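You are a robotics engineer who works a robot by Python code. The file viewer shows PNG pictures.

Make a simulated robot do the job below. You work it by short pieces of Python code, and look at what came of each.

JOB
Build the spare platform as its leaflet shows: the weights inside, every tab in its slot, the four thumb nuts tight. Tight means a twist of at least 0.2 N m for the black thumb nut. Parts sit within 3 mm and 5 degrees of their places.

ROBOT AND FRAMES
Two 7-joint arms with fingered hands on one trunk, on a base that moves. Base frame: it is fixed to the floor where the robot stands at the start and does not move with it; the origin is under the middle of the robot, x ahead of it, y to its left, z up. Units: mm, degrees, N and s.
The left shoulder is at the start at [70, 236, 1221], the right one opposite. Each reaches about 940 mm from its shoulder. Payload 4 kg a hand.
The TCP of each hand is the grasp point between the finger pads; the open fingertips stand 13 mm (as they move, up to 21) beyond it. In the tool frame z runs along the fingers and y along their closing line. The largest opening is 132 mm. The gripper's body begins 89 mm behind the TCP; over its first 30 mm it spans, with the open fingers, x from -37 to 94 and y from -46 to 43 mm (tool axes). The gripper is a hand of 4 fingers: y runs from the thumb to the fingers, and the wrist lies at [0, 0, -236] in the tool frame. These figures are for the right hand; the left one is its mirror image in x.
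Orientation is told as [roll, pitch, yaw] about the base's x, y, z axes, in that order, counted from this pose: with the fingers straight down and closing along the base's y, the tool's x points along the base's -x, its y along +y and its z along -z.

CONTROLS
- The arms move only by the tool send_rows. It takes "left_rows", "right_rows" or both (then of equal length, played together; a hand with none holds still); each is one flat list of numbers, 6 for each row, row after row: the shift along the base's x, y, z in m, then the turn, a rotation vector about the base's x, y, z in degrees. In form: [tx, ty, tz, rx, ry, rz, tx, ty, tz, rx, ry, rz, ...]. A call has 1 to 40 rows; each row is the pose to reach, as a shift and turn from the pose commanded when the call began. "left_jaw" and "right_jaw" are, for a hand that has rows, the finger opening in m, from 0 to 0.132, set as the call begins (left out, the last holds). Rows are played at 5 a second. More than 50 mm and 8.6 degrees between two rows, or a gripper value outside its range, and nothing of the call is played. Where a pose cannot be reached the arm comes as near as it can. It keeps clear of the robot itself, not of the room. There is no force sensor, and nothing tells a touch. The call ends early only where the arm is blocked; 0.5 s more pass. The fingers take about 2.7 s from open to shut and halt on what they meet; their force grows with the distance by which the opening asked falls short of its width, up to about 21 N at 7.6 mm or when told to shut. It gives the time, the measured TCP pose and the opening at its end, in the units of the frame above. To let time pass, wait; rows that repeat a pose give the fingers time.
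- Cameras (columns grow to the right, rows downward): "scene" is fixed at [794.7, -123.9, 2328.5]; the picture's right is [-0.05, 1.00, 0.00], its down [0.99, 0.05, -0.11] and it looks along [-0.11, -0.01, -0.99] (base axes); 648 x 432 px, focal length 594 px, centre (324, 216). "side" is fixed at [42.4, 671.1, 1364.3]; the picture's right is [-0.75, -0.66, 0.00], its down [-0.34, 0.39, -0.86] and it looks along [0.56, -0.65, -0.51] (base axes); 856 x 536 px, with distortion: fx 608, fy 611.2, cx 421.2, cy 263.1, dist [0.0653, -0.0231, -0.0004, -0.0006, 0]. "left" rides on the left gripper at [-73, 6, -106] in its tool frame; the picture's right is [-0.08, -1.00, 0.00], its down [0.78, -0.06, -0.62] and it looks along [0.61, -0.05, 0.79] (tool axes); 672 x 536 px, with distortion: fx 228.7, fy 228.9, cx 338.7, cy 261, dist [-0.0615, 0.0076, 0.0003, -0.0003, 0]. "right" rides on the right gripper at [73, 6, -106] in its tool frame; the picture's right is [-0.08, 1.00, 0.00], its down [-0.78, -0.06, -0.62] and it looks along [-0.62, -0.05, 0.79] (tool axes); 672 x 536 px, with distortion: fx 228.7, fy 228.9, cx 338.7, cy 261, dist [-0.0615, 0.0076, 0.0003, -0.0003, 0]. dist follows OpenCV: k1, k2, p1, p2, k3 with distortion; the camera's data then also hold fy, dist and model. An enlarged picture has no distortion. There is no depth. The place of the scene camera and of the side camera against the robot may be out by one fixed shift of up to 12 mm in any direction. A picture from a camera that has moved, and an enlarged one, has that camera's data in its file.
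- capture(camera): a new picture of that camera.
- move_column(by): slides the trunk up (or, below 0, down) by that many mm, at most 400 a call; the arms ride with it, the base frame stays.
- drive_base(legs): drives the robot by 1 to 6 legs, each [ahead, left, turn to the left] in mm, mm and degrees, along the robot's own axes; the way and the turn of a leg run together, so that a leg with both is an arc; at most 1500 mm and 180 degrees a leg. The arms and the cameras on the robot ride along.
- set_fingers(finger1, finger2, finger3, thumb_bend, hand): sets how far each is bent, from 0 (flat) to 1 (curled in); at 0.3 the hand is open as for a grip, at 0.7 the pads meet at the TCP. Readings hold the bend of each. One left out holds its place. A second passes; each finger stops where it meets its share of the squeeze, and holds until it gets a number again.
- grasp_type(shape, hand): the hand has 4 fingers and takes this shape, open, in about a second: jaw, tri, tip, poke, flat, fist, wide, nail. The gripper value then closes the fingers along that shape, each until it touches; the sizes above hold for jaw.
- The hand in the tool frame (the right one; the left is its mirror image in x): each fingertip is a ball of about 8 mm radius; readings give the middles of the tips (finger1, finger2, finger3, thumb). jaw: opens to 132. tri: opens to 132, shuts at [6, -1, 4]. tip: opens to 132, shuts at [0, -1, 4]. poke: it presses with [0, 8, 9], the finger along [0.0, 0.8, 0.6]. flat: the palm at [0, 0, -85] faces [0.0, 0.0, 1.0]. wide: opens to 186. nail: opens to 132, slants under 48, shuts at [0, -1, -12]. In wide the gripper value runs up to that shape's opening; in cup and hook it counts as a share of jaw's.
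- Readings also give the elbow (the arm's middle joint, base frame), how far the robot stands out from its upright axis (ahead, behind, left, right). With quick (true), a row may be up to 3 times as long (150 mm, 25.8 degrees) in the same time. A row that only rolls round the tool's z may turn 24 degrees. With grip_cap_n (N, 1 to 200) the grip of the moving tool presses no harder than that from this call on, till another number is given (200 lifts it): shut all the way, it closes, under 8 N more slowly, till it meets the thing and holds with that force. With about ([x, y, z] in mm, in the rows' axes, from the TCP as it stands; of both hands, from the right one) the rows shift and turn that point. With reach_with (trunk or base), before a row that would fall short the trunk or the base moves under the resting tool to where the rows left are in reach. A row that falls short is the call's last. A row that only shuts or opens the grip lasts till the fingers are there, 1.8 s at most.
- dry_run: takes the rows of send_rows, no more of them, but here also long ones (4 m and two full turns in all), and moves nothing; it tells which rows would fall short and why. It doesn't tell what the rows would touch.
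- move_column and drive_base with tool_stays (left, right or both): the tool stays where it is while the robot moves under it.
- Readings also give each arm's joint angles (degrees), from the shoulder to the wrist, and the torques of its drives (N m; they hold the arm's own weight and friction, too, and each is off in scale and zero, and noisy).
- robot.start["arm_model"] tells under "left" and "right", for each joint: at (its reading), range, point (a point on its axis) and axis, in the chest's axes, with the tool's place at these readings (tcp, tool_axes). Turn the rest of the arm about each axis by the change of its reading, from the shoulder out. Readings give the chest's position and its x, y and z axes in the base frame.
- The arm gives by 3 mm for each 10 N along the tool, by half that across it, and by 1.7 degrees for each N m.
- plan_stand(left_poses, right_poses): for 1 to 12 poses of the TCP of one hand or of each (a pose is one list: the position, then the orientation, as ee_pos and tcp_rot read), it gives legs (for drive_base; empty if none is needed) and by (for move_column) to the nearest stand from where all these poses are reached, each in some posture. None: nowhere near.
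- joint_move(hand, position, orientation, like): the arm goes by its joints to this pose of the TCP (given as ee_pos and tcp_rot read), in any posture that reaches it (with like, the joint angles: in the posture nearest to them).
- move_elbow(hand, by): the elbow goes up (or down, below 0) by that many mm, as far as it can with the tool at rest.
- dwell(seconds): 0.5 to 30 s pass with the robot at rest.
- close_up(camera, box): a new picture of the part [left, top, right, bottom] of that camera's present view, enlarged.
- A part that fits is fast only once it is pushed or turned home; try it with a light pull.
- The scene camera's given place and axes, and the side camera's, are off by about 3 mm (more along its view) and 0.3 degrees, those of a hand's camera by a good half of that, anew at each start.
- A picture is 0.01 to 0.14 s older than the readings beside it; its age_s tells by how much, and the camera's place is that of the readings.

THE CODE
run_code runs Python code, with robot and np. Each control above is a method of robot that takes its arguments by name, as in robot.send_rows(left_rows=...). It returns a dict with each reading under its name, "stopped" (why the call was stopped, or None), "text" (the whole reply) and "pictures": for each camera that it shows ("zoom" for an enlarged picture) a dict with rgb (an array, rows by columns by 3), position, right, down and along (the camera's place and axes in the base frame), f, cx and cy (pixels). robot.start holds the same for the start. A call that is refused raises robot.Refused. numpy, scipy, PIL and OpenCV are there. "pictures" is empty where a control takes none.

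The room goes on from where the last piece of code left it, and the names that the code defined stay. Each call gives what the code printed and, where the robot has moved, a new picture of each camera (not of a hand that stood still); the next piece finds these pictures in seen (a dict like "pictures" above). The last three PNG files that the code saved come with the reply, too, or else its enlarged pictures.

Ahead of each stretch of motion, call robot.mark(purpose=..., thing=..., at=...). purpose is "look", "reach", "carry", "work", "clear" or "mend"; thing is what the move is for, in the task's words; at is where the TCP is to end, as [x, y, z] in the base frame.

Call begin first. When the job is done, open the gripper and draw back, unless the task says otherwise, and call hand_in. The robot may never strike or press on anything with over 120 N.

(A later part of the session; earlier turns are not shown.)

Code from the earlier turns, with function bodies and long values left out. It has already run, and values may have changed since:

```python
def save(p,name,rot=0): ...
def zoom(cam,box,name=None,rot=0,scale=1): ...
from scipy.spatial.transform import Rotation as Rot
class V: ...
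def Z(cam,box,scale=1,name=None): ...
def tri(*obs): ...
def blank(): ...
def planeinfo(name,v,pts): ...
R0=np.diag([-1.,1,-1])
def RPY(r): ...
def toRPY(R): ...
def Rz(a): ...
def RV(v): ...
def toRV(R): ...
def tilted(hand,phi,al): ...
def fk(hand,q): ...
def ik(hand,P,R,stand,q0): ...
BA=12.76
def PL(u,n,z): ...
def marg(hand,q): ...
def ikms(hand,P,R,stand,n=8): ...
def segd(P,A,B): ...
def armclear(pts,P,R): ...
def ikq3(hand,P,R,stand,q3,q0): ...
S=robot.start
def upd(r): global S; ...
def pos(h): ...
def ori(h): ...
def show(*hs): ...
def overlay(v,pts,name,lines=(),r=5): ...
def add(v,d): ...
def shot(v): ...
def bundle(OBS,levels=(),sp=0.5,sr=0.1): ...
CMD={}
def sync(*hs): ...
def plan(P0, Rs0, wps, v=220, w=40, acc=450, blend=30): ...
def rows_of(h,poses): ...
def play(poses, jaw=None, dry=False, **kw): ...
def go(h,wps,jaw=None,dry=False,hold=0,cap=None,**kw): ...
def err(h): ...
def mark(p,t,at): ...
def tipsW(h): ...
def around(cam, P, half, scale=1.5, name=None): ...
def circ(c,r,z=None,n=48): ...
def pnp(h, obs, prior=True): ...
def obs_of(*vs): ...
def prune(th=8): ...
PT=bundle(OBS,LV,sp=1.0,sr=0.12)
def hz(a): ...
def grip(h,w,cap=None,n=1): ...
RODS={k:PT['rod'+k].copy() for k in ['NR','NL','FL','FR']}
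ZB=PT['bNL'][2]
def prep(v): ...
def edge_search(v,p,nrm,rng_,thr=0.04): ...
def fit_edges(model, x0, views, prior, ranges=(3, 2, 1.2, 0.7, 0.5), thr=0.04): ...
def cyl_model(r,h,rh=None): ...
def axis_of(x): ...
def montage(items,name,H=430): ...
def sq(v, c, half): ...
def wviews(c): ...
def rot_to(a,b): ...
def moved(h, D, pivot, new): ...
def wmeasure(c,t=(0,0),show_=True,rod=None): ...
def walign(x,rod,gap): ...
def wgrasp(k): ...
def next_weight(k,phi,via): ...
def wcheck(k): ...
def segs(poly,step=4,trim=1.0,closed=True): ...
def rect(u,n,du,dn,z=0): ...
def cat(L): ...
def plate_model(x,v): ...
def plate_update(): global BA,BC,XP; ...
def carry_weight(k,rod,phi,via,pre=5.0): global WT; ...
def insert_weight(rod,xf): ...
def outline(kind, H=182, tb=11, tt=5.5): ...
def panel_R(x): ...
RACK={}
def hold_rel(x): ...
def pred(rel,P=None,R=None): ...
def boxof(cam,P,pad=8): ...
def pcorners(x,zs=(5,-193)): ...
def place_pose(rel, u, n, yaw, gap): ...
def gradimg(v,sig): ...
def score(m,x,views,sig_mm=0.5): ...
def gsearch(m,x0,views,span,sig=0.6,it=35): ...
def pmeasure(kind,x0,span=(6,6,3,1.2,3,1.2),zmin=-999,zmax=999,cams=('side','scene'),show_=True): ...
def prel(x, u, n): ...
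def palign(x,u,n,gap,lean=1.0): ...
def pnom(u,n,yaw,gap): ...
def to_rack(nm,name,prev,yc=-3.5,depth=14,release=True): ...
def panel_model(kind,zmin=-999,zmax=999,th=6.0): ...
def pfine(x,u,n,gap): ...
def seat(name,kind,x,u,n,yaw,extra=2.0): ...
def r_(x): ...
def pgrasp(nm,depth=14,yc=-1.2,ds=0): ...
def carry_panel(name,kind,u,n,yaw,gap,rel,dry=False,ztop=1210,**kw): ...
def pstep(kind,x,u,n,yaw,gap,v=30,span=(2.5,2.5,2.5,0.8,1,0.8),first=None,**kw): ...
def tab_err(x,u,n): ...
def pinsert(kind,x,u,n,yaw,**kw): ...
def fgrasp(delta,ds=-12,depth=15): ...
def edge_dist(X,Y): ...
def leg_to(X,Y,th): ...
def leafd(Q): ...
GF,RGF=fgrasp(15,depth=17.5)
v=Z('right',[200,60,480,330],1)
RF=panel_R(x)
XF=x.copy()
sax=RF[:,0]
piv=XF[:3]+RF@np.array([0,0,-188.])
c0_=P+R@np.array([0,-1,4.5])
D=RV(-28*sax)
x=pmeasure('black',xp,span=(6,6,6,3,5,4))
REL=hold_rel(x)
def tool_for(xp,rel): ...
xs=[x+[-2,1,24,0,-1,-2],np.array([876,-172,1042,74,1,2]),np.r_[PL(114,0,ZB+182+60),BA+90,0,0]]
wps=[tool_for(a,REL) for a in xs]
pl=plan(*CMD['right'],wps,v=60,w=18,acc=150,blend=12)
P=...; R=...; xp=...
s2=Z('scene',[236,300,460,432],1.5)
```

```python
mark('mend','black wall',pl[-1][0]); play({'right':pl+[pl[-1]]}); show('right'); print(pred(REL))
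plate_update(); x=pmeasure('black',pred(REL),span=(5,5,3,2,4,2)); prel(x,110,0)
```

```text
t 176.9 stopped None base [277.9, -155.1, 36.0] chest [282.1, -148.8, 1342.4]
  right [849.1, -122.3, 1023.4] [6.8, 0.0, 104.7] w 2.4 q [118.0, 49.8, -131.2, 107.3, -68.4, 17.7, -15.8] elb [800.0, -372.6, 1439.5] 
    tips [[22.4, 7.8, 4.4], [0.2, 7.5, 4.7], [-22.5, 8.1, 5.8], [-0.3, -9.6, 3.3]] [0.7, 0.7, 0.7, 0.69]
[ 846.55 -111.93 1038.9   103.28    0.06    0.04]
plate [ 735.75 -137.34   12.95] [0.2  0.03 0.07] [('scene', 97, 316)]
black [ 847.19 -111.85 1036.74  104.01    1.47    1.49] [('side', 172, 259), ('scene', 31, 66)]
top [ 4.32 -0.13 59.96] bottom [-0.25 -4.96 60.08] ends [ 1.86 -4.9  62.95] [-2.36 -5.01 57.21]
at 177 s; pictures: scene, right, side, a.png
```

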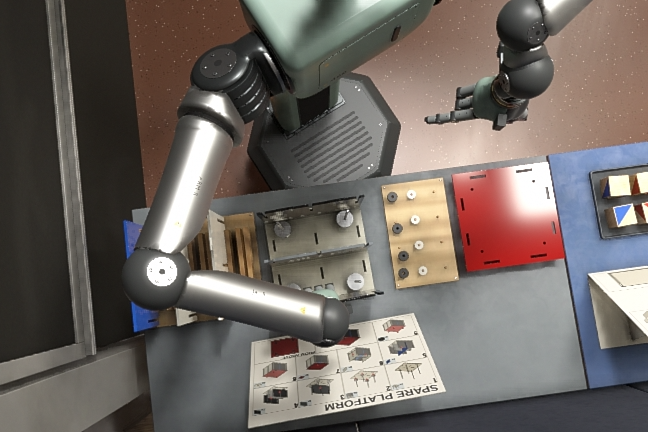

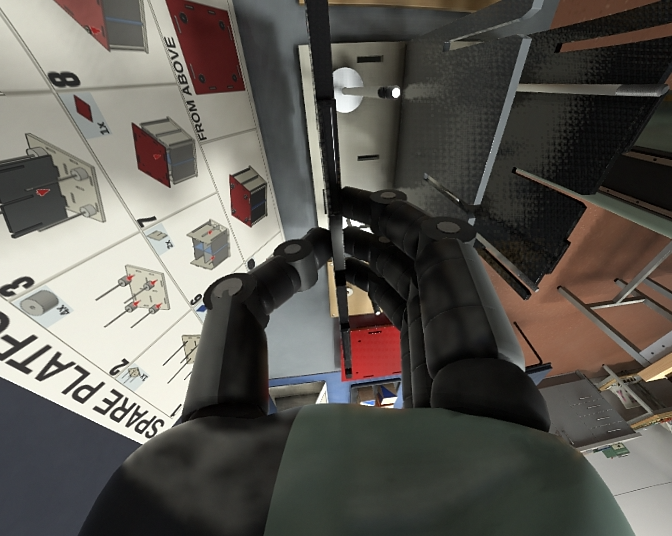

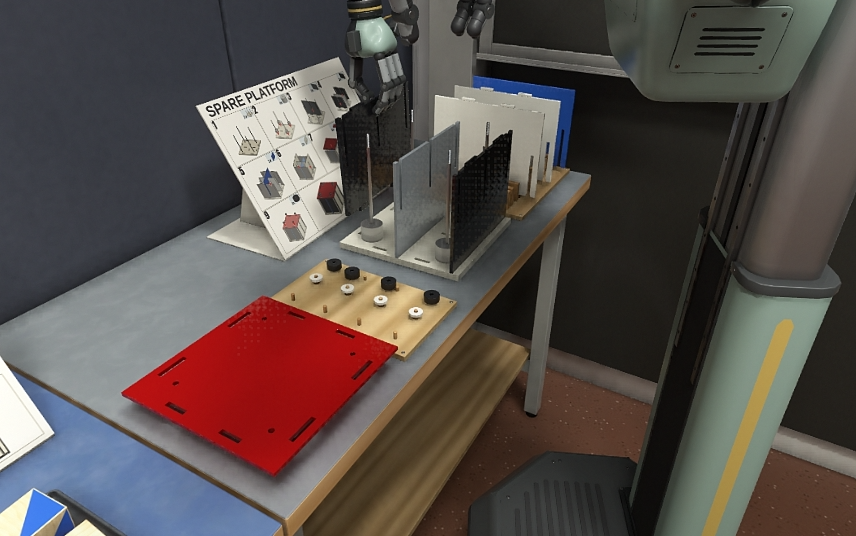

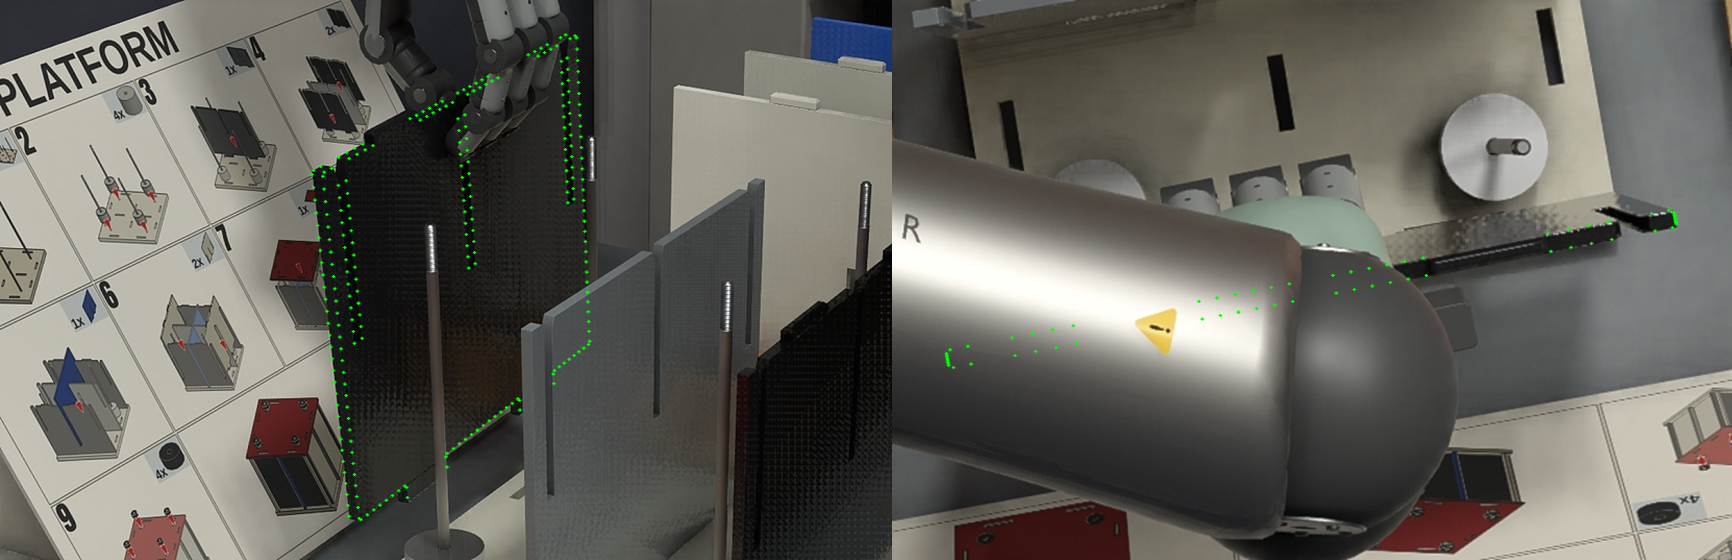

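```python
mark('mend','black wall',pos('right')-[0,0,60])
x=pstep('black',x,110,0,90,15,v=40,first=50,span=(3,3,3,1,1.5,1.5)); print(tab_err(x,110,0))
```

```text
black [ 843.97 -112.37  992.38  102.74    1.3    -0.42] [('side', 161, 259), ('scene', 25, 66)]
top [ 1.06  0.09 15.6 ] bottom [-3.05  1.44 15.65] ends [-3.48  1.44 14.84] [-2.63  1.43 16.45]
[-3.23  1.5   7.65]
at 179 s; pictures: scene, right, side, a.png
```

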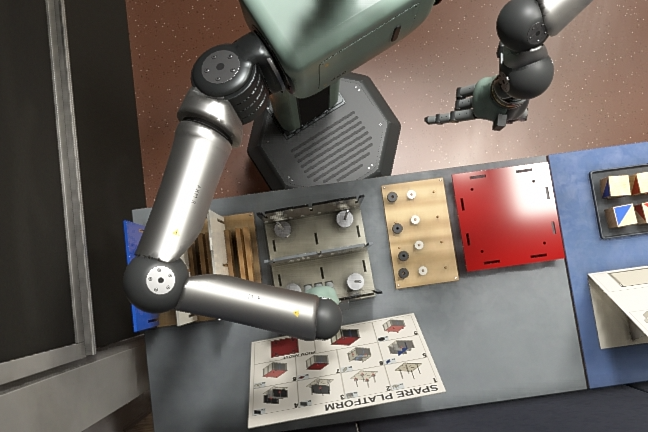

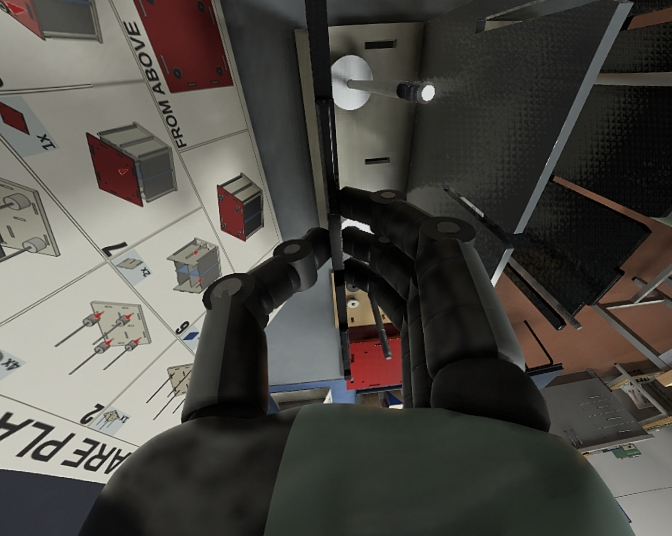

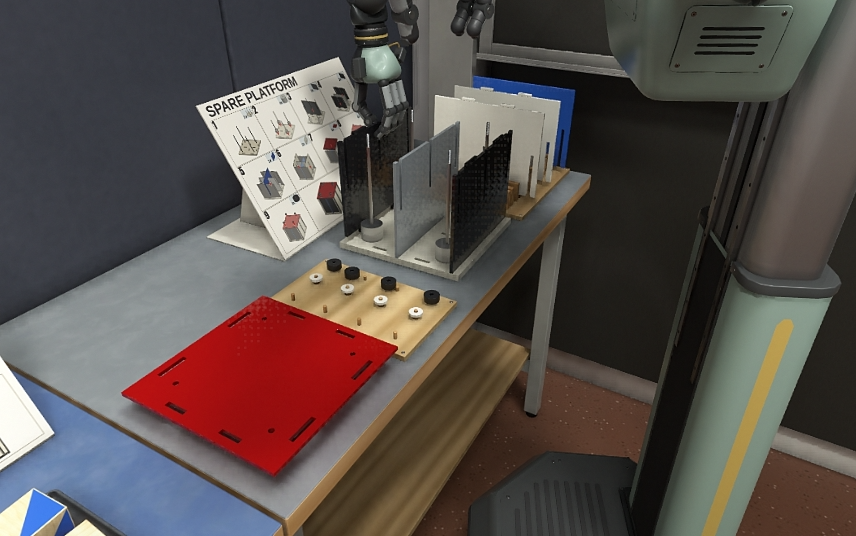

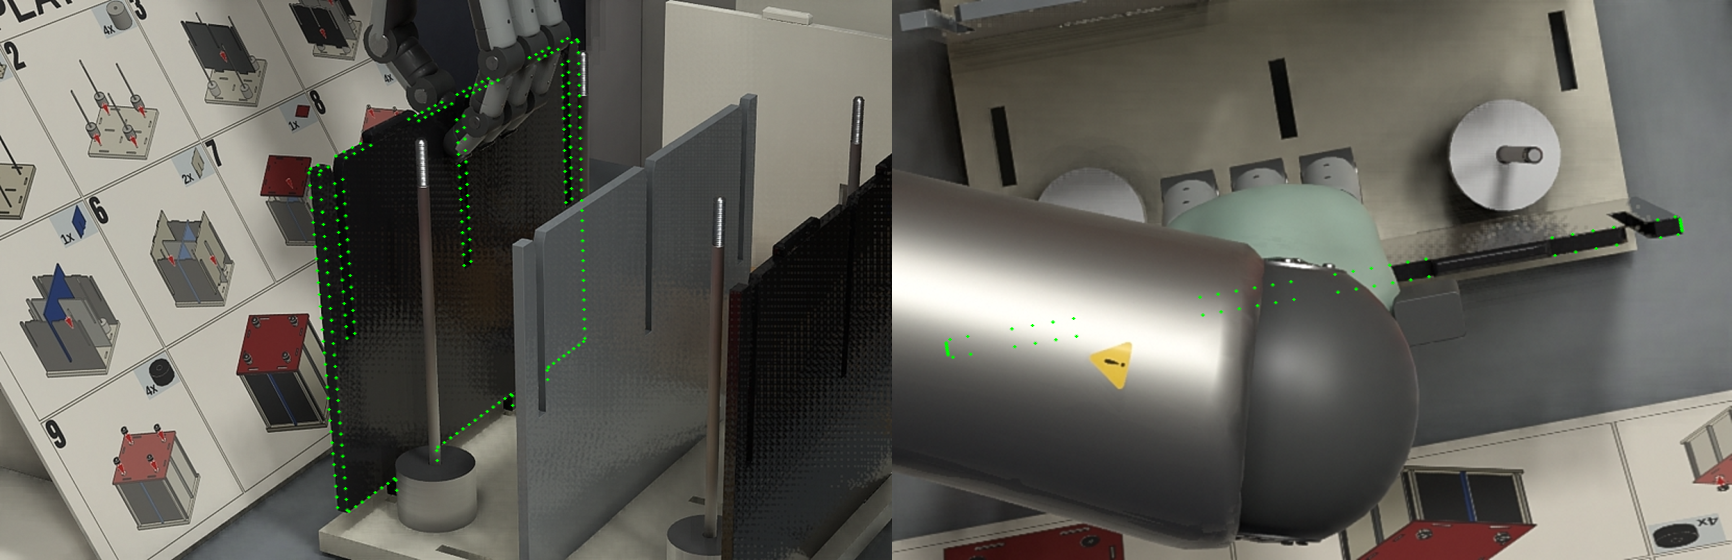

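```python
show('right')
D=Rz(BA+90)@RV([-0.5,0,0])@panel_R(x).T; T=moved('right',D,x[:3],PL(110,0,ZB+182+14.5))
go('right',[(*T,10)],w=4,acc=100,hold=2); show('right')
x=pmeasure('black',pnom(110,0,90,14.5),span=(2.5,2.5,2.5,1,1.5,1),show_=False); prel(x,110,0); print(tab_err(x,110,0))
v=around('side',PL(110,20,ZB+8),36,1,'b.png')
```

```text
t 179.0 stopped None base [277.9, -155.1, 36.0] chest [282.2, -149.0, 1342.8]
  right [844.1, -123.8, 978.1] [5.3, -1.5, 103.7] w 3.0 q [108.0, 53.3, -124.8, 107.4, -67.5, 9.6, -16.0] elb [806.8, -385.4, 1397.1] 
    tips [[22.4, 7.8, 4.4], [0.2, 7.5, 4.7], [-23.8, 7.4, 5.3], [-0.3, -9.6, 3.3]] [0.7, 0.7, 0.7, 0.69]
t 180.0 stopped None base [277.9, -155.1, 36.0] chest [282.1, -148.9, 1342.8]
  right [843.8, -122.2, 976.5] [3.5, -0.9, 103.7] w 3.0 q [108.1, 53.5, -124.9, 109.1, -67.4, 7.1, -14.7] elb [805.6, -382.6, 1395.5] 
    tips [[22.4, 7.8, 4.4], [0.2, 7.5, 4.7], [-23.8, 7.4, 5.3], [-0.3, -9.6, 3.3]] [0.7, 0.7, 0.7, 0.69]
black [ 842.78 -112.25  991.57  102.8    -0.12    0.03] [('side', 163, 259), ('scene', 26, 66)]
top [-0.07  0.47 14.78] bottom [ 0.31  0.36 14.79] ends [ 0.02  0.36 14.85] [ 0.59  0.36 14.72]
[0.32 0.36 6.79]
at 180 s; pictures: scene, side, b.png
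```

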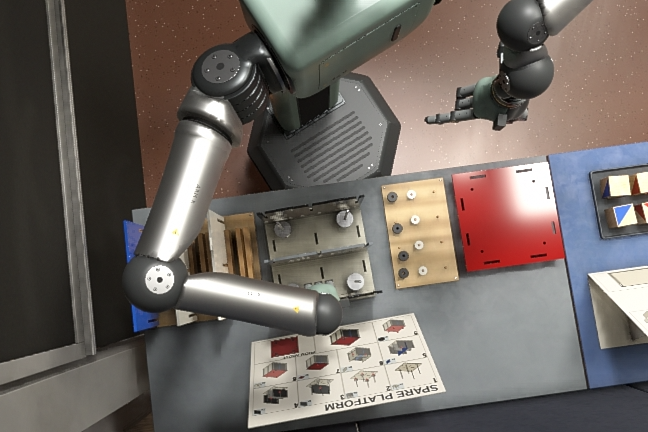

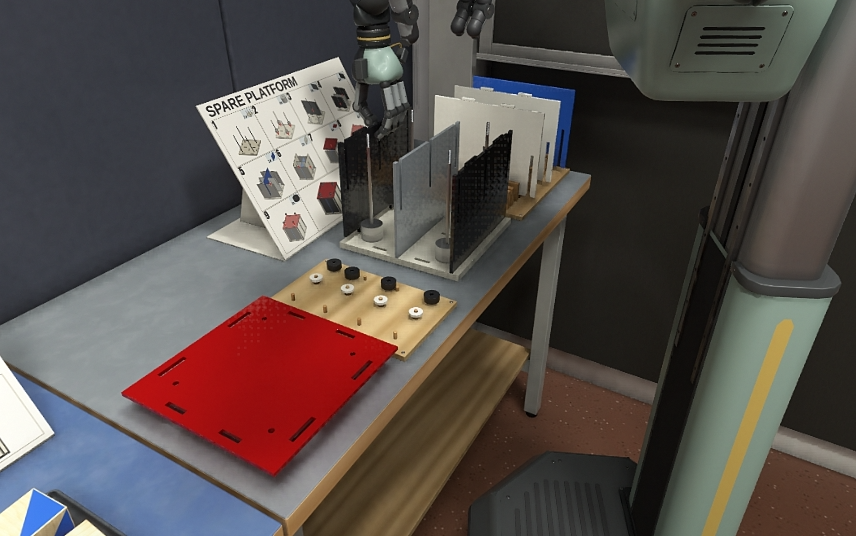

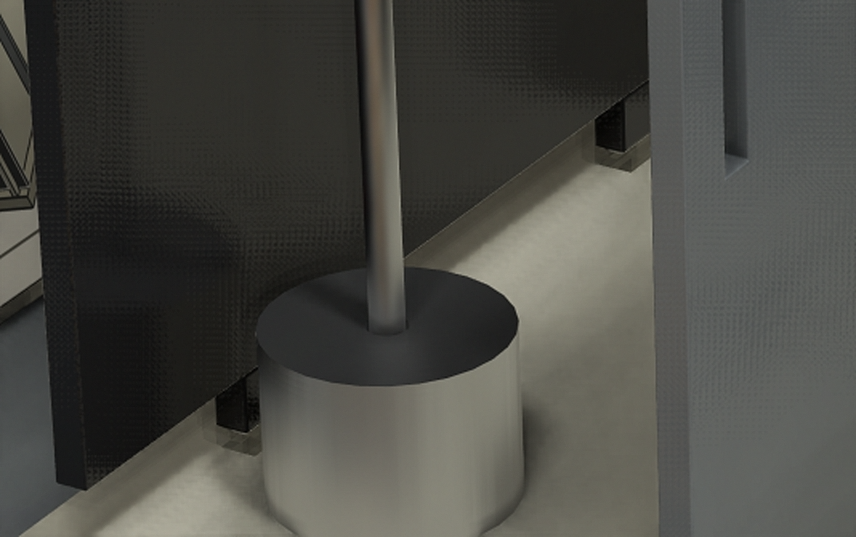

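```python
T=pfine(x,110,0,12); go('right',[(*T,8),(T[0]-[0,0,6],T[1],10)],acc=100,blend=0.5); print(err('right'))
x=pmeasure('black',pnom(110,0,90,7),span=(1.5,1.5,5,0.5,0.8,1),show_=False); prel(x,110,0)
if x[2]-ZB-182<8:
    x=seat('black wall','black',x,110,0,90)
    if x[2]-ZB-182<0.8:
        mark('clear','black wall',pos('right')+[0,0,60]); grip('right',30); show('right')
        xg=pmeasure('black',pnom(110,0,90,0),span=(8,2,2,0.5,3,0.4),show_=False); prel(xg,110,0)
v=Z('right',[200,60,480,330],1); overlay(v,tipsW('right'),'a.png',r=0)
```

```text
(array([-0.21, -0.62, -0.56]), array([-0.02,  0.13,  0.12]))
black [ 842.91 -112.69  981.73  103.02    0.1     0.29] [('side', 146, 259), ('scene', 31, 66)]
top [-0.04  0.01  4.95] bottom [-0.36 -0.91  4.96] ends [-0.23 -0.91  5.51] [-0.5  -0.91  4.4 ]
(array([-1.14, -0.32,  3.19]), array([-0.07, -0.09,  0.12]))
black [ 842.63 -112.5   977.05  102.99    0.08    0.12] [('side', 151, 259), ('scene', 32, 66)]
top [-0.27  0.26  0.27] bottom [-0.53 -0.11  0.27] ends [-0.45 -0.11  0.49] [-0.6  -0.11  0.04]
t 184.2 stopped None base [277.9, -155.1, 36.0] chest [282.0, -150.0, 1343.7]
  right [843.6, -123.2, 961.7] [3.4, -1.1, 103.6] w 30.9 q [105.9, 53.2, -125.2, 108.3, -65.7, 5.7, -15.1] elb [810.5, -379.2, 1390.6] 
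    tips [[23.3, 22.7, 5.1], [-0.4, 22.2, 5.9], [-22.6, 23.0, 5.3], [-1.0, -24.7, 3.0]] [0.61, 0.61, 0.61, 0.6]
black [ 842.78 -112.46  977.05  102.92    0.14    0.1 ] [('side', 152, 259), ('scene', 28, 66)]
top [-0.12  0.27  0.27] bottom [-0.57 -0.05  0.27] ends [-0.63 -0.05  0.47] [-0.5  -0.05  0.08]
at 184 s; pictures: scene, right, side, a.png
```

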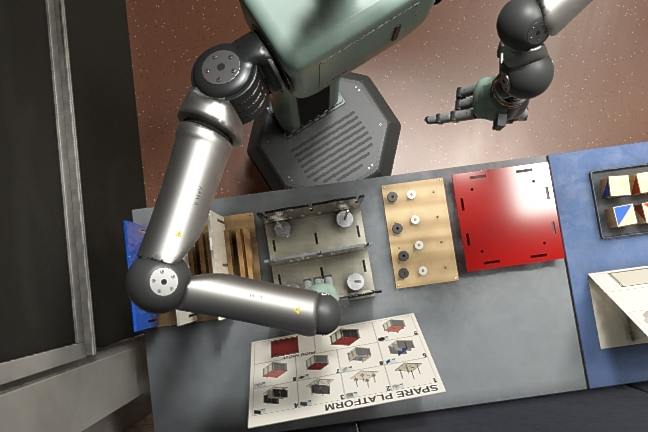

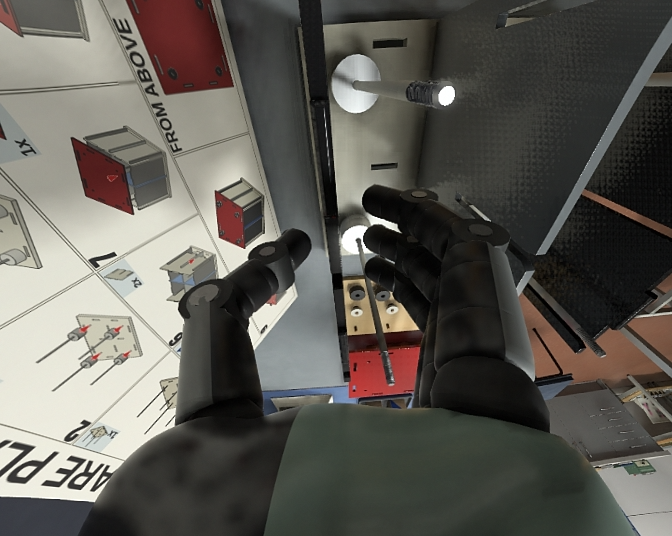

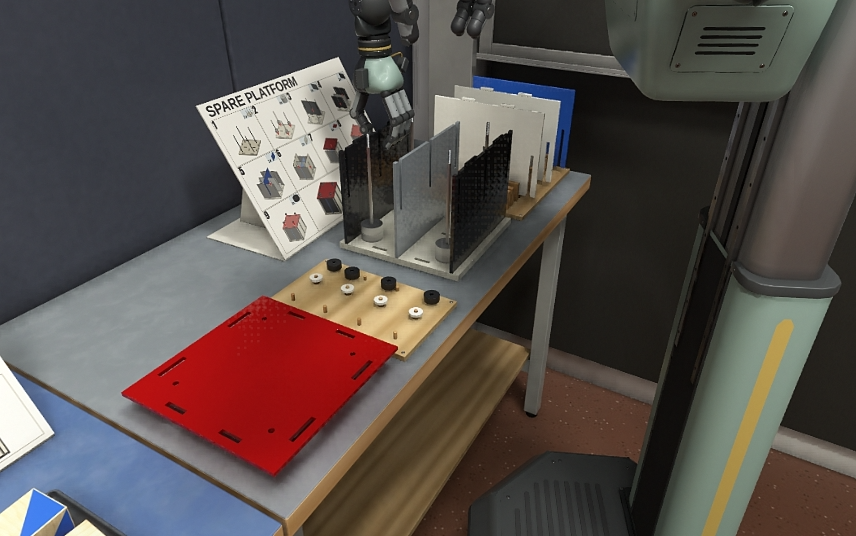

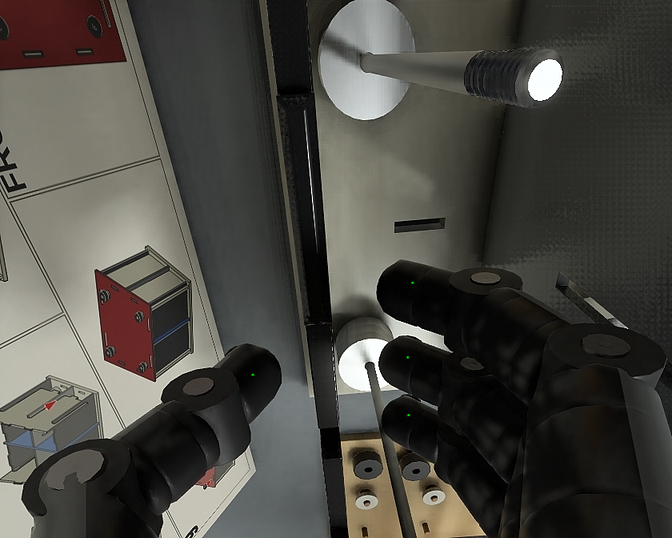

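```python
NEW=(220,-200,10.7,1345); q0=np.array([115,40,-125,100,-68,15,40.])
for nm,P,R in [('blue',[811,-557,975],RPY([0,0,11])),('blueup',[811,-557,1210],RPY([2.6,0,11])),('Cup',PL(0,0,1210),RPY([2.6,0,13])),('Lup',PL(0,110,1210),RPY([2.6,0,13])),('L',PL(0,110,975),RPY([2.6,0,13]))]:
    q,e,pts=ik('right',P,R,NEW,q0); print(nm,np.round(q),round(e,1),np.round(pts[3]))
sync('right'); P,R=CMD['right']; go('right',[(P+[0,0,40],R,100),(P+[-25,-15,100],RPY([0,0,85]))],blend=20)
xg=pmeasure('black',pnom(110,0,90,0),span=(8,2,3,0.5,3,0.4),show_=False); prel(xg,110,0)
if abs(xg[2]-ZB-182)<1:
    mark('reach','blue divider',[811,-557,975])
    upd(robot.drive_base(legs=[leg_to(*NEW[:3])])); show('left','right'); sync('left','right')
    plate_update()
    for k,u in(('black',-110),('grey',0),('black',110)):
        xg=pmeasure(k,pnom(u,0,90,0),span=(4,2,2,0.5,1.5,0.4),show_=False); prel(xg,u,0)
    for nm in('cream1','cream2','blue'):
        print(nm,RACK[nm]); xr=RACK[nm].copy(); xr[4:]=0; pmeasure(nm.strip('12'),xr,span=(3,3,2,0.6,1,0.4),zmin=-120,show_=False)
blank()
```

```text
blue [ 102.   62. -119.   88.  -72.    6.   25.] 0.0 [ 566. -673. 1371.]
blueup [ 145.   50. -147.   86.  -82.   35.   21.] 0.0 [ 530. -641. 1523.]
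Cup [ 133.   12. -120.   95.  -63.   41.   80.] 0.0 [ 596. -412. 1570.]
Lup [ 131.   -4. -118.   82.  -62.   45.   86.] 0.0 [ 583. -316. 1562.]
L [  99.   -4. -115.   79.  -63.   15.   82.] 0.0 [ 656. -305. 1390.]
black [ 842.69 -112.48  977.01  102.97    0.08    0.12] [('side', 163, 259), ('scene', 37, 66)]
top [-0.21  0.27  0.22] bottom [-0.47 -0.11  0.23] ends [-0.44 -0.11  0.45] [-0.5  -0.11  0.  ]
t 191.9 stopped stopped in leg 1: the robot was blocked (the scanner: something stands in an arm's way); the commanded pose is now the measured one base [224.3, -188.8, 11.7] chest [226.8, -194.5, 1344.3]
  left [530.1, 5.8, 1240.0] [0.0, 0.1, 151.2] w 53.8 q [144.9, 36.9, -105.5, 136.0, -70.1, 43.0, 60.3] elb [379.8, 266.5, 1580.3] 
    tips [[-22.8, 34.9, 4.5], [0.3, 35.7, 5.5], [23.8, 99.6, -9.6], [-0.4, -36.0, 3.3]] [0.54, 0.54, 0.03, 0.54]
  right [720.2, -404.7, 1060.8] [0.0, 0.0, 61.1] w 31.2 q [121.1, 57.4, -123.8, 121.5, -75.8, 10.1, 11.1] elb [578.3, -646.8, 1438.5] 
    tips [[23.1, 23.5, 5.1], [-0.2, 22.8, 5.2], [-22.6, 23.0, 5.3], [-1.0, -24.7, 3.0]] [0.61, 0.61, 0.61, 0.6]
plate [ 735.9  -137.42   12.92] [ 0.35 -0.04  0.05] [('scene', 111, 316)]
black [ 628.09 -161.86  977.04  102.93    0.08    0.05] [('side', 193, 259), ('scene', 188, 247)]
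top [-0.55  0.29  0.26] bottom [-0.79  0.14  0.26] ends [-0.77  0.14  0.35] [-0.8   0.14  0.17]
grey [ 735.25 -136.84  977.    102.85    0.08    0.02] [('side', 218, 283), ('scene', 80, 90)]
top [-0.51  0.71  0.22] bottom [-0.77  0.64  0.22] ends [-0.91  0.64  0.26] [-0.64  0.64  0.18]
black [ 842.8  -112.53  976.93  102.99    0.1     0.09] [('side', 159, 259), ('scene', 43, 66)]
top [-0.24  0.35  0.15] bottom [-0.57  0.06  0.15] ends [-0.45  0.06  0.32] [-0.7   0.06 -0.02]
cream1 [ 774.76 -368.08  983.53   10.82   -1.73    0.05]
cream [ 775.23 -371.56  983.59   10.87    1.04    0.04] [('side', 119, 154), ('scene', 93, 152)]
cream2 [ 792.9  -462.38  983.51   10.83   -3.18    0.03]
cream [ 793.45 -462.81  983.37   11.42   -0.52   -0.08] [('side', 106, 154), ('scene', 52, 152)]
blue [ 810.93 -557.01  983.62   10.83   -1.73    0.06]
blue [ 810.81 -556.59  985.52   10.86   -0.31    0.05] [('side', 95, 174), ('scene', 61, 172)]
at 192 s; pictures: scene, right, left, side, z.png
```

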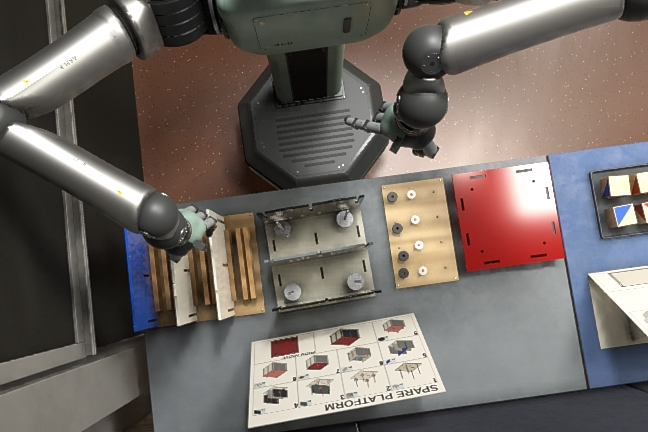

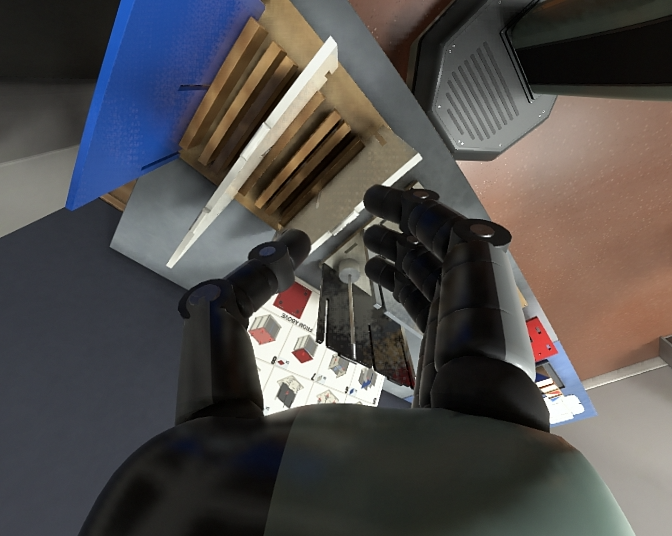

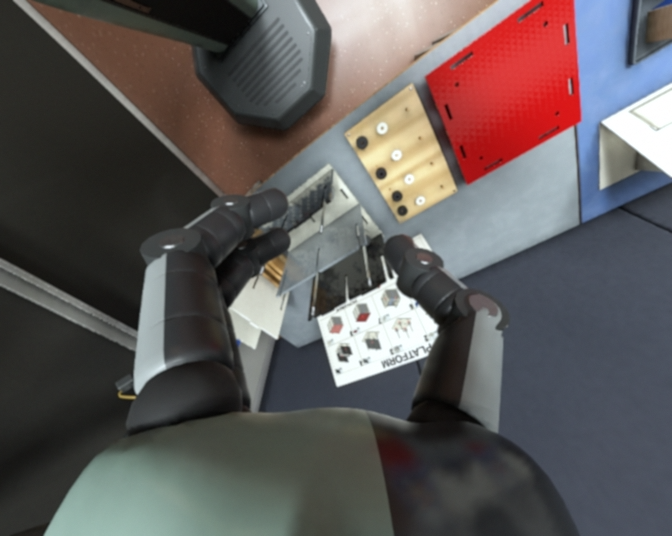

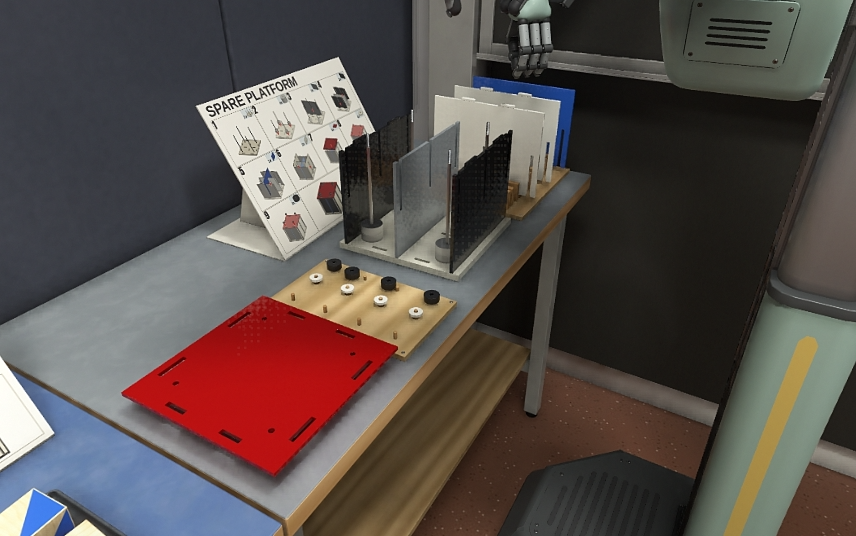

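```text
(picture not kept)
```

```python
XP=np.array([735.35,-137.18,12.88]); BC=np.array([XP[0],XP[1],0]); BA=XP[2]
RODS={k:PT['rod'+k].copy() for k in RODS}
wA=Z('scene',[0,150,200,432],1.5,'a.png'); wB=Z('side',[400,0,700,188],1.5,'b.png')
```

```text
at 192 s; pictures: a.png, b.png
```

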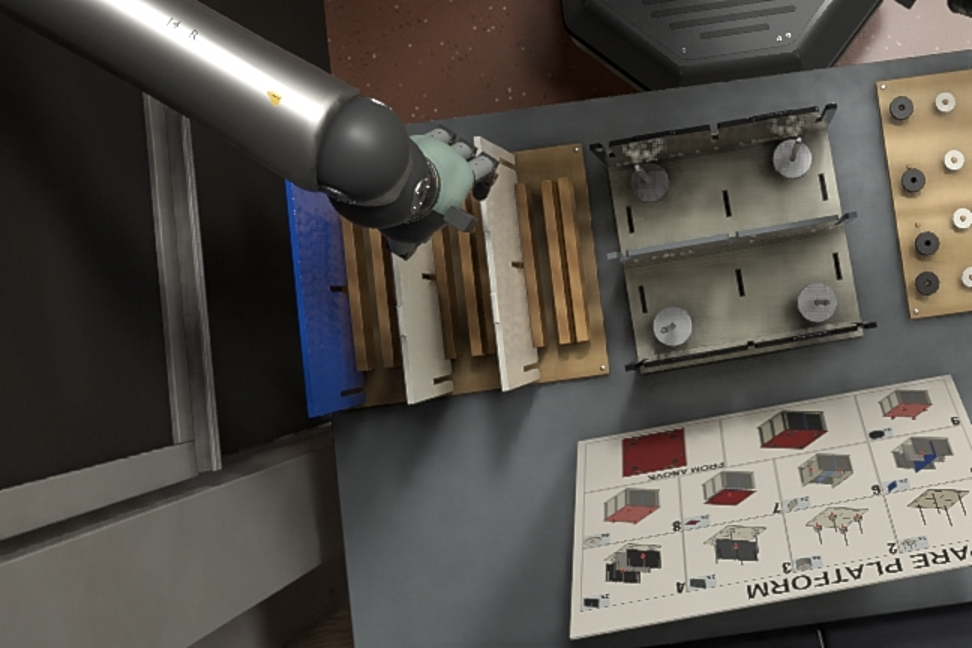

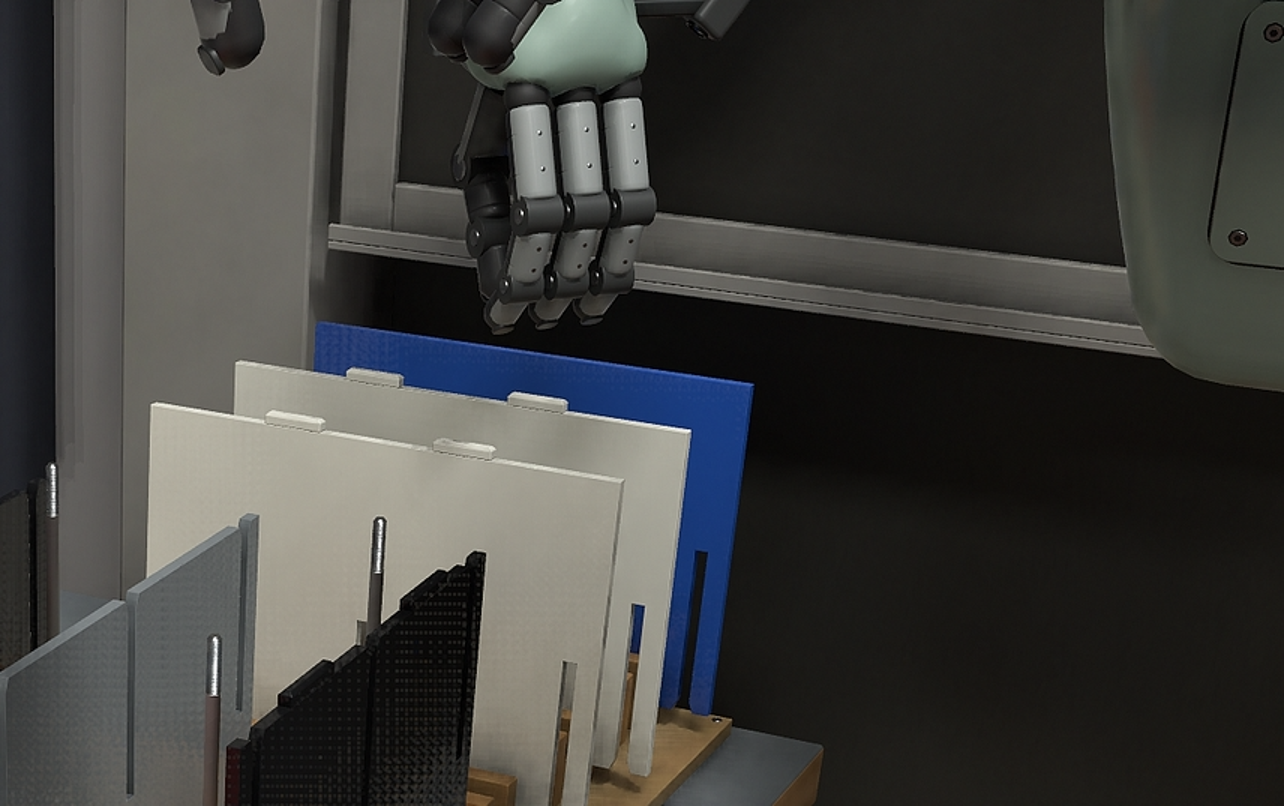

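```python
nw=hz(100.75)
for nm,a,b in [('frame',(174,444),(397,183)),('sill',(212,470),(329,228)),('sill2',(220,469),(329,247))]:
    Q,e=tri((wA,a),(wB,b)); print(nm,Q,e,Q@nw)
print('floor line',np.array([520.8,-840.4,0])@nw,'elbow',np.array(S['right_elbow'])@nw, 'blue elbow',np.array([566,-668,1371])@nw, 'earlier',np.array([560,-632,0])@nw)
st=(224.3,-190,11.7,1344)
for q3 in(-115,-125,-135,-145):
    q,e,pts=ikq3('right',[811,-557,975],RPY([0,0,11]),st,q3,q0); print(np.round(q),round(e,1),np.round(pts[3]),round(pts[3]@nw))
blank()
```

```text
frame [ 960.58 -641.34 1038.49] [0.58, 0.58] -809.254924438001
sill [ 986.08 -612.66 1014.13] [1.15, 1.15] -785.8327396914418
sill2 [ 985.14 -609.95 1003.8 ] [0.24, 0.24] -782.9989688054467
floor line -922.7930322018673 elbow -743.3157672727109 blue elbow -761.8494700615843 earlier -725.3621115274135
[ 100.   66. -115.   88.  -74.    5.   23.] 0.0 [ 563. -672. 1362.] -765
[ 107.   64. -125.   89.  -70.    7.   25.] 0.0 [ 565. -668. 1378.] -762
[ 113.   62. -135.   90.  -66.   10.   27.] 0.0 [ 569. -662. 1396.] -756
[ 119.   59. -145.   92.  -60.   14.   30.] 0.0 [ 573. -653. 1416.] -748
at 192 s; pictures: z.png
```

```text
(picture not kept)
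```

```python
for st in [(212,-120,10.7,1345),(205,-90,10.7,1345),(205,-90,10.7,1420),(205,-90,0,1345),(215,-120,0,1345),(200,-60,-5,1345)]:
    print(st,round(edge_dist(*st[:2])))
    for nm,P,R in [('blue',[811,-557,975],RPY([0,0,11])),('blue+60',[811,-557,1040],RPY([0,0,11])),('blueup',[800,-500,1210],RPY([2.6,0,11])),('cream2up',[790,-450,1210],RPY([2.6,0,11])),('Lup',PL(0,110,1210),RPY([2.6,0,13]))]:
        q,e,pts=ikq3('right',P,R,st,-127,q0); print('  ',nm,np.round(q),round(e,1),np.round(pts[3]),round(pts[3]@nw))
```

```text
(212, -120, 10.7, 1345) 326
   blue [ 106.   65. -127.   78.  -70.   11.   13.] 0.0 [ 544. -604. 1377.] -695
   blue+60 [ 115.   65. -127.   80.  -78.   13.   12.] 0.0 [ 535. -608. 1401.] -697
   blueup [ 145.   53. -146.   85.  -84.   32.   18.] 5.5 [ 516. -573. 1514.] -660
   cream2up [ 144.   53. -140.   92.  -84.   31.   27.] 3.8 [ 521. -569. 1515.] -656
   Lup [ 139.    6. -127.   96.  -50.   45.   90.] 0.0 [ 561. -302. 1596.] -401
(205, -90, 10.7, 1345) 328
   blue [ 105.   64. -127.   72.  -70.   13.    7.] 0.0 [ 539. -573. 1374.] -664
   blue+60 [ 114.   65. -127.   73.  -79.   14.    6.] 0.0 [ 530. -577. 1398.] -666
   blueup [ 144.   54. -147.   80.  -84.   32.   13.] 13.1 [ 511. -547. 1507.] -633
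   cream2up [ 144.   53. -144.   88.  -84.   32.   22.] 4.8 [ 511. -541. 1514.] -627
   Lup [ 139.   10. -127.   99.  -53.   44.   86.] 0.0 [ 559. -298. 1594.] -397
(205, -90, 10.7, 1420) 328
   blue [  94.   61. -127.   67.  -60.   14.    9.] 0.0 [ 555. -560. 1417.] -654
   blue+60 [ 104.   64. -127.   72.  -69.   13.    8.] 0.0 [ 541. -572. 1445.] -663
   blueup [ 132.   61. -136.   82.  -84.   22.   14.] 3.3 [ 520. -568. 1530.] -655
   cream2up [ 131.   60. -132.   90.  -84.   21.   23.] 1.7 [ 523. -564. 1531.] -652
   Lup [ 130.   11. -127.  101.  -52.   34.   88.] 0.0 [ 593. -295. 1630.] -400
(205, -90, 0, 1345) 328
   blue [ 100.   44. -127.   61.  -67.   20.    8.] 0.0 [ 536. -550. 1376.] -640
   blue+60 [ 108.   45. -127.   63.  -74.   22.    6.] 0.0 [ 528. -553. 1409.] -641
   blueup [ 129.   38. -135.   68.  -84.   37.    9.] 3.6 [ 506. -523. 1511.] -608
   cream2up [ 130.   38. -131.   76.  -84.   35.   18.] 1.3 [ 505. -521. 1515.] -606
   Lup [ 138.   -4. -127.   89.  -46.   50.   85.] 0.0 [ 514. -276. 1592.] -367
(215, -120, 0, 1345) 323
   blue [ 102.   45. -127.   69.  -66.   18.   14.] 0.0 [ 541. -585. 1384.] -675
   blue+60 [ 110.   46. -127.   71.  -73.   20.   13.] 0.0 [ 532. -587. 1416.] -676
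   blueup [ 130.   39. -132.   74.  -84.   35.   15.] 2.1 [ 512. -556. 1514.] -641
   cream2up [ 130.   38. -128.   81.  -84.   34.   24.] 0.2 [ 514. -551. 1516.] -637
   Lup [ 139.   -8. -127.   87.  -42.   51.   89.] 0.0 [ 517. -282. 1593.] -373
(200, -60, -5, 1345) 327
   blue [  96.   33. -127.   45.  -68.   27.   -1.] 0.0 [ 535. -494. 1359.] -585
   blue+60 [ 103.   34. -127.   46.  -75.   28.   -3.] 0.0 [ 529. -497. 1395.] -587
   blueup [ 124.   29. -136.   56.  -84.   42.    1.] 5.7 [ 504. -474. 1503.] -560
   cream2up [ 125.   30. -131.   65.  -84.   39.   10.] 1.9 [ 497. -476. 1510.] -561
   Lup [ 138.   -6. -127.   86.  -45.   51.   80.] 0.0 [ 492. -259. 1589.] -346
at 192 s; pictures: none, as the robot has not moved
```

```python
mark('reach','blue divider',[811,-557,975])
upd(robot.drive_base(legs=[leg_to(212,-122,5)])); show('left','right'); sync('left','right')
RACK['blue']=np.array([810.9,-557.0,983.6,10.83,0,0])
G,RG=pgrasp('blue',13,-1.2,0)
go('right',[(np.r_[G[:2]+[-10,25],1045],RG),(G+[0,0,26],RG,70)],blend=[25],jaw=20,hold=1); show('right'); print(np.array(S['right_elbow'])@nw,err('right'))
m=panel_model('blue',zmin=-10); v=Z('right',[200,60,480,330],1.3); overlay(v,np.vstack([m(RACK['blue'],v)[0],tipsW('right')]),'a.png',r=0)
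```

```text
t 193.5 stopped None base [207.6, -127.7, 5.0] chest [213.6, -125.4, 1345.2]
  left [538.1, 38.4, 1238.6] [0.2, 0.2, 144.6] w 53.8 q [144.9, 37.0, -105.5, 136.0, -70.1, 43.0, 60.3] elb [421.8, 310.7, 1582.3] 
    tips [[-22.8, 34.9, 4.5], [0.3, 35.7, 5.5], [23.8, 99.6, -9.6], [-0.4, -36.0, 3.3]] [0.54, 0.54, 0.03, 0.54]
  right [681.2, -391.6, 1060.9] [-0.2, 0.1, 54.5] w 31.0 q [121.1, 57.3, -123.8, 121.5, -75.8, 10.1, 11.1] elb [512.7, -615.0, 1436.8] 
    tips [[23.1, 23.5, 5.1], [-0.2, 22.8, 5.2], [-22.6, 23.0, 5.3], [-1.0, -24.7, 3.0]] [0.61, 0.61, 0.61, 0.6]
t 196.9 stopped None base [207.8, -128.1, 5.0] chest [215.0, -130.1, 1345.3]
  right [812.6, -558.8, 999.3] [0.0, -0.1, 10.9] w 20.9 q [108.7, 55.6, -127.5, 77.7, -70.4, 14.7, 15.5] elb [536.5, -609.9, 1395.0] 
    tips [[23.1, 18.0, 4.4], [0.2, 17.7, 4.5], [-22.8, 16.9, 5.0], [-0.6, -20.1, 2.8]] [0.64, 0.64, 0.65, 0.64]
-699.2666428914745 (array([ 1.93, -2.98, -1.8 ]), array([ 0.02, -0.1 ,  0.07]))
at 197 s; pictures: scene, right, left, side, a.png
```

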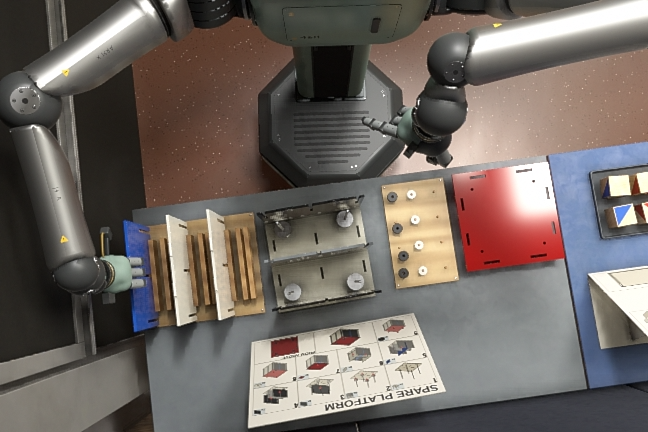

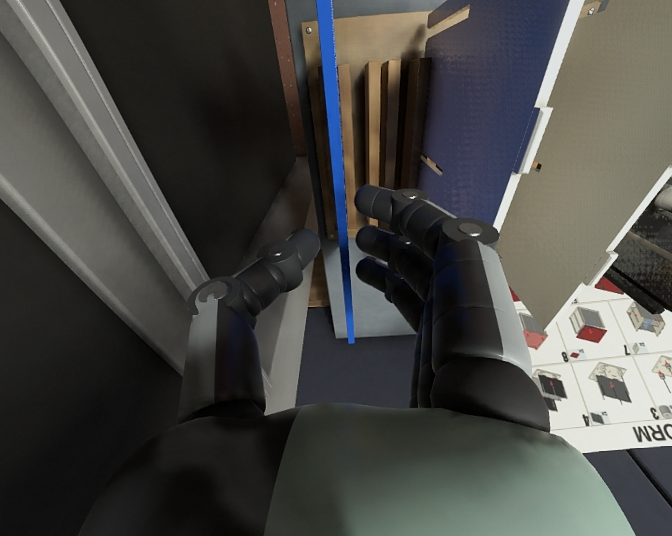

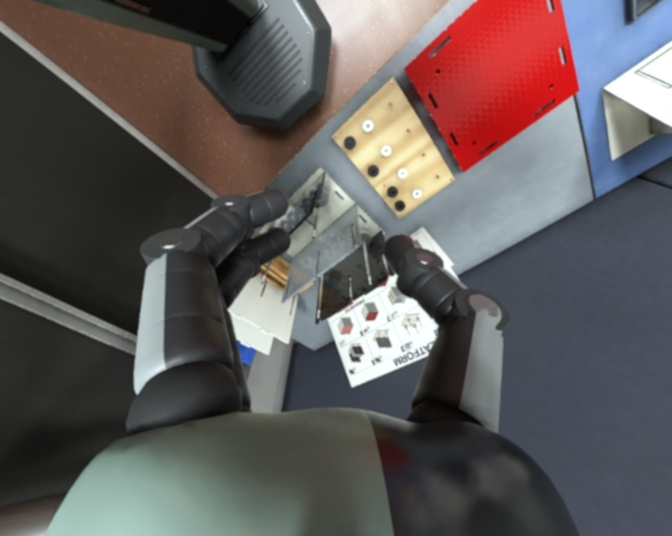

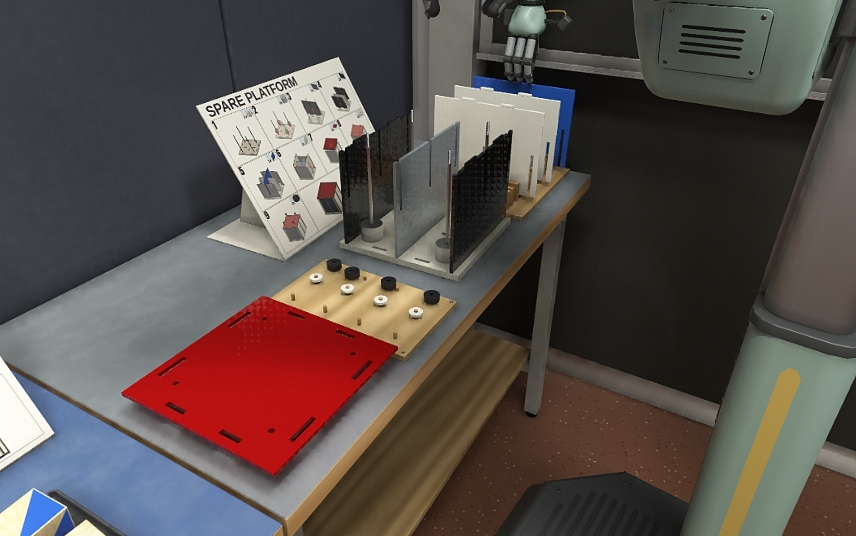

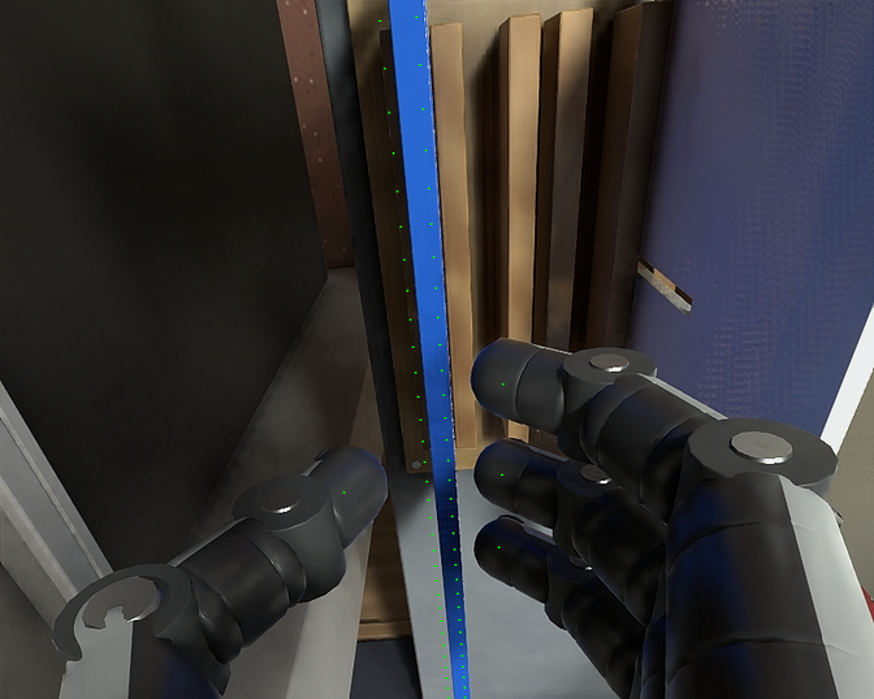

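```python
G=G+1.5*hz(100.8); sync('right'); go('right',[(G,RG,60)]); print(err('right'))
grip('right',0,cap=200,n=2); show('right')
xr=RACK['blue'].copy(); xr[:3]+=1.5*hz(100.8); r_=hold_rel(xr); REL=(np.array([r_[0][0],-0.2,r_[0][2]]),RV([2.8,0,0])@R0); print(REL[0])
def carry_cross(name,kind,n,rel,shift,gap=192,ztop=1204,**kw):
    sync('right'); P,R=CMD['right']; T,RT=place_pose(rel,0,n,BA,gap)
    wps=[(P+[0,0,22],R,50),(P+[0,0,50],R),(np.r_[P[:2]+shift,ztop],RT),(np.r_[T[:2],ztop],RT),(T,RT,70)]
    pl=plan(P,R,wps,blend=[1,15,12,12],v=180,w=36,acc=300); txt=robot.dry_run(right_rows=rows_of('right',pl[:40]))['text']; print(len(pl),txt[:400])
    if not txt.startswith('every row'): return
    mark('carry',name,T)
    play({'right':pl+[pl[-1]]}); show('right'); print(pred(rel))
    x=pmeasure(kind,pred(rel),span=(4,4,3,1.5,3,1.5),**kw); prel(x,0,n); return x
x=carry_cross('blue divider','blue',0,REL,np.array([-10,50.]))
```

```text
(array([-0.29,  0.35,  0.9 ]), array([0.18, 0.14, 0.07]))
t 199.5 stopped None base [207.8, -128.1, 5.0] chest [215.3, -130.3, 1345.3]
  right [810.1, -554.5, 975.9] [0.2, 0.1, 10.9] w 2.7 q [105.5, 55.2, -127.1, 77.6, -67.8, 13.7, 16.5] elb [541.2, -605.5, 1386.1] 
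    tips [[22.7, 8.7, 5.6], [0.1, 8.4, 4.9], [-22.7, 7.7, 4.8], [0.5, -9.8, 2.9]] [0.7, 0.7, 0.7, 0.69]
[-0.3 -0.2 -7.7]
24 every row is in reach
right fingertips at the last pose, as now bent (base frame): [[710.0, -134.0, 1157.0], [732.0, -129.0, 1157.0], [755.0, -123.0, 1157.0], [736.0, -146.0, 1158.0]]
t 205.2 stopped None base [207.8, -128.0, 5.0] chest [216.1, -127.3, 1344.6]
  right [734.5, -135.8, 1159.8] [2.6, 0.0, 12.6] w 1.5 q [124.3, 17.1, -114.4, 98.5, -68.9, 30.9, 73.2] elb [594.1, -405.3, 1526.7] 
    tips [[22.7, 8.7, 5.6], [0.1, 8.4, 4.9], [-22.7, 7.7, 4.8], [0.5, -9.8, 2.9]] [0.7, 0.7, 0.7, 0.69]
[ 734.91 -136.27 1167.49   12.6    -0.2     0.  ]
blue [ 736.8  -135.55 1168.83   12.53   -0.99    0.16] [('side', 249, 292), ('scene', 29, 102)]
top [  1.78   1.27 192.05] bottom [  1.25  -1.89 192.08] ends [  1.25  -1.22 192.39] [  1.25  -2.56 191.77]
at 205 s; pictures: scene, right, side, a.png
```

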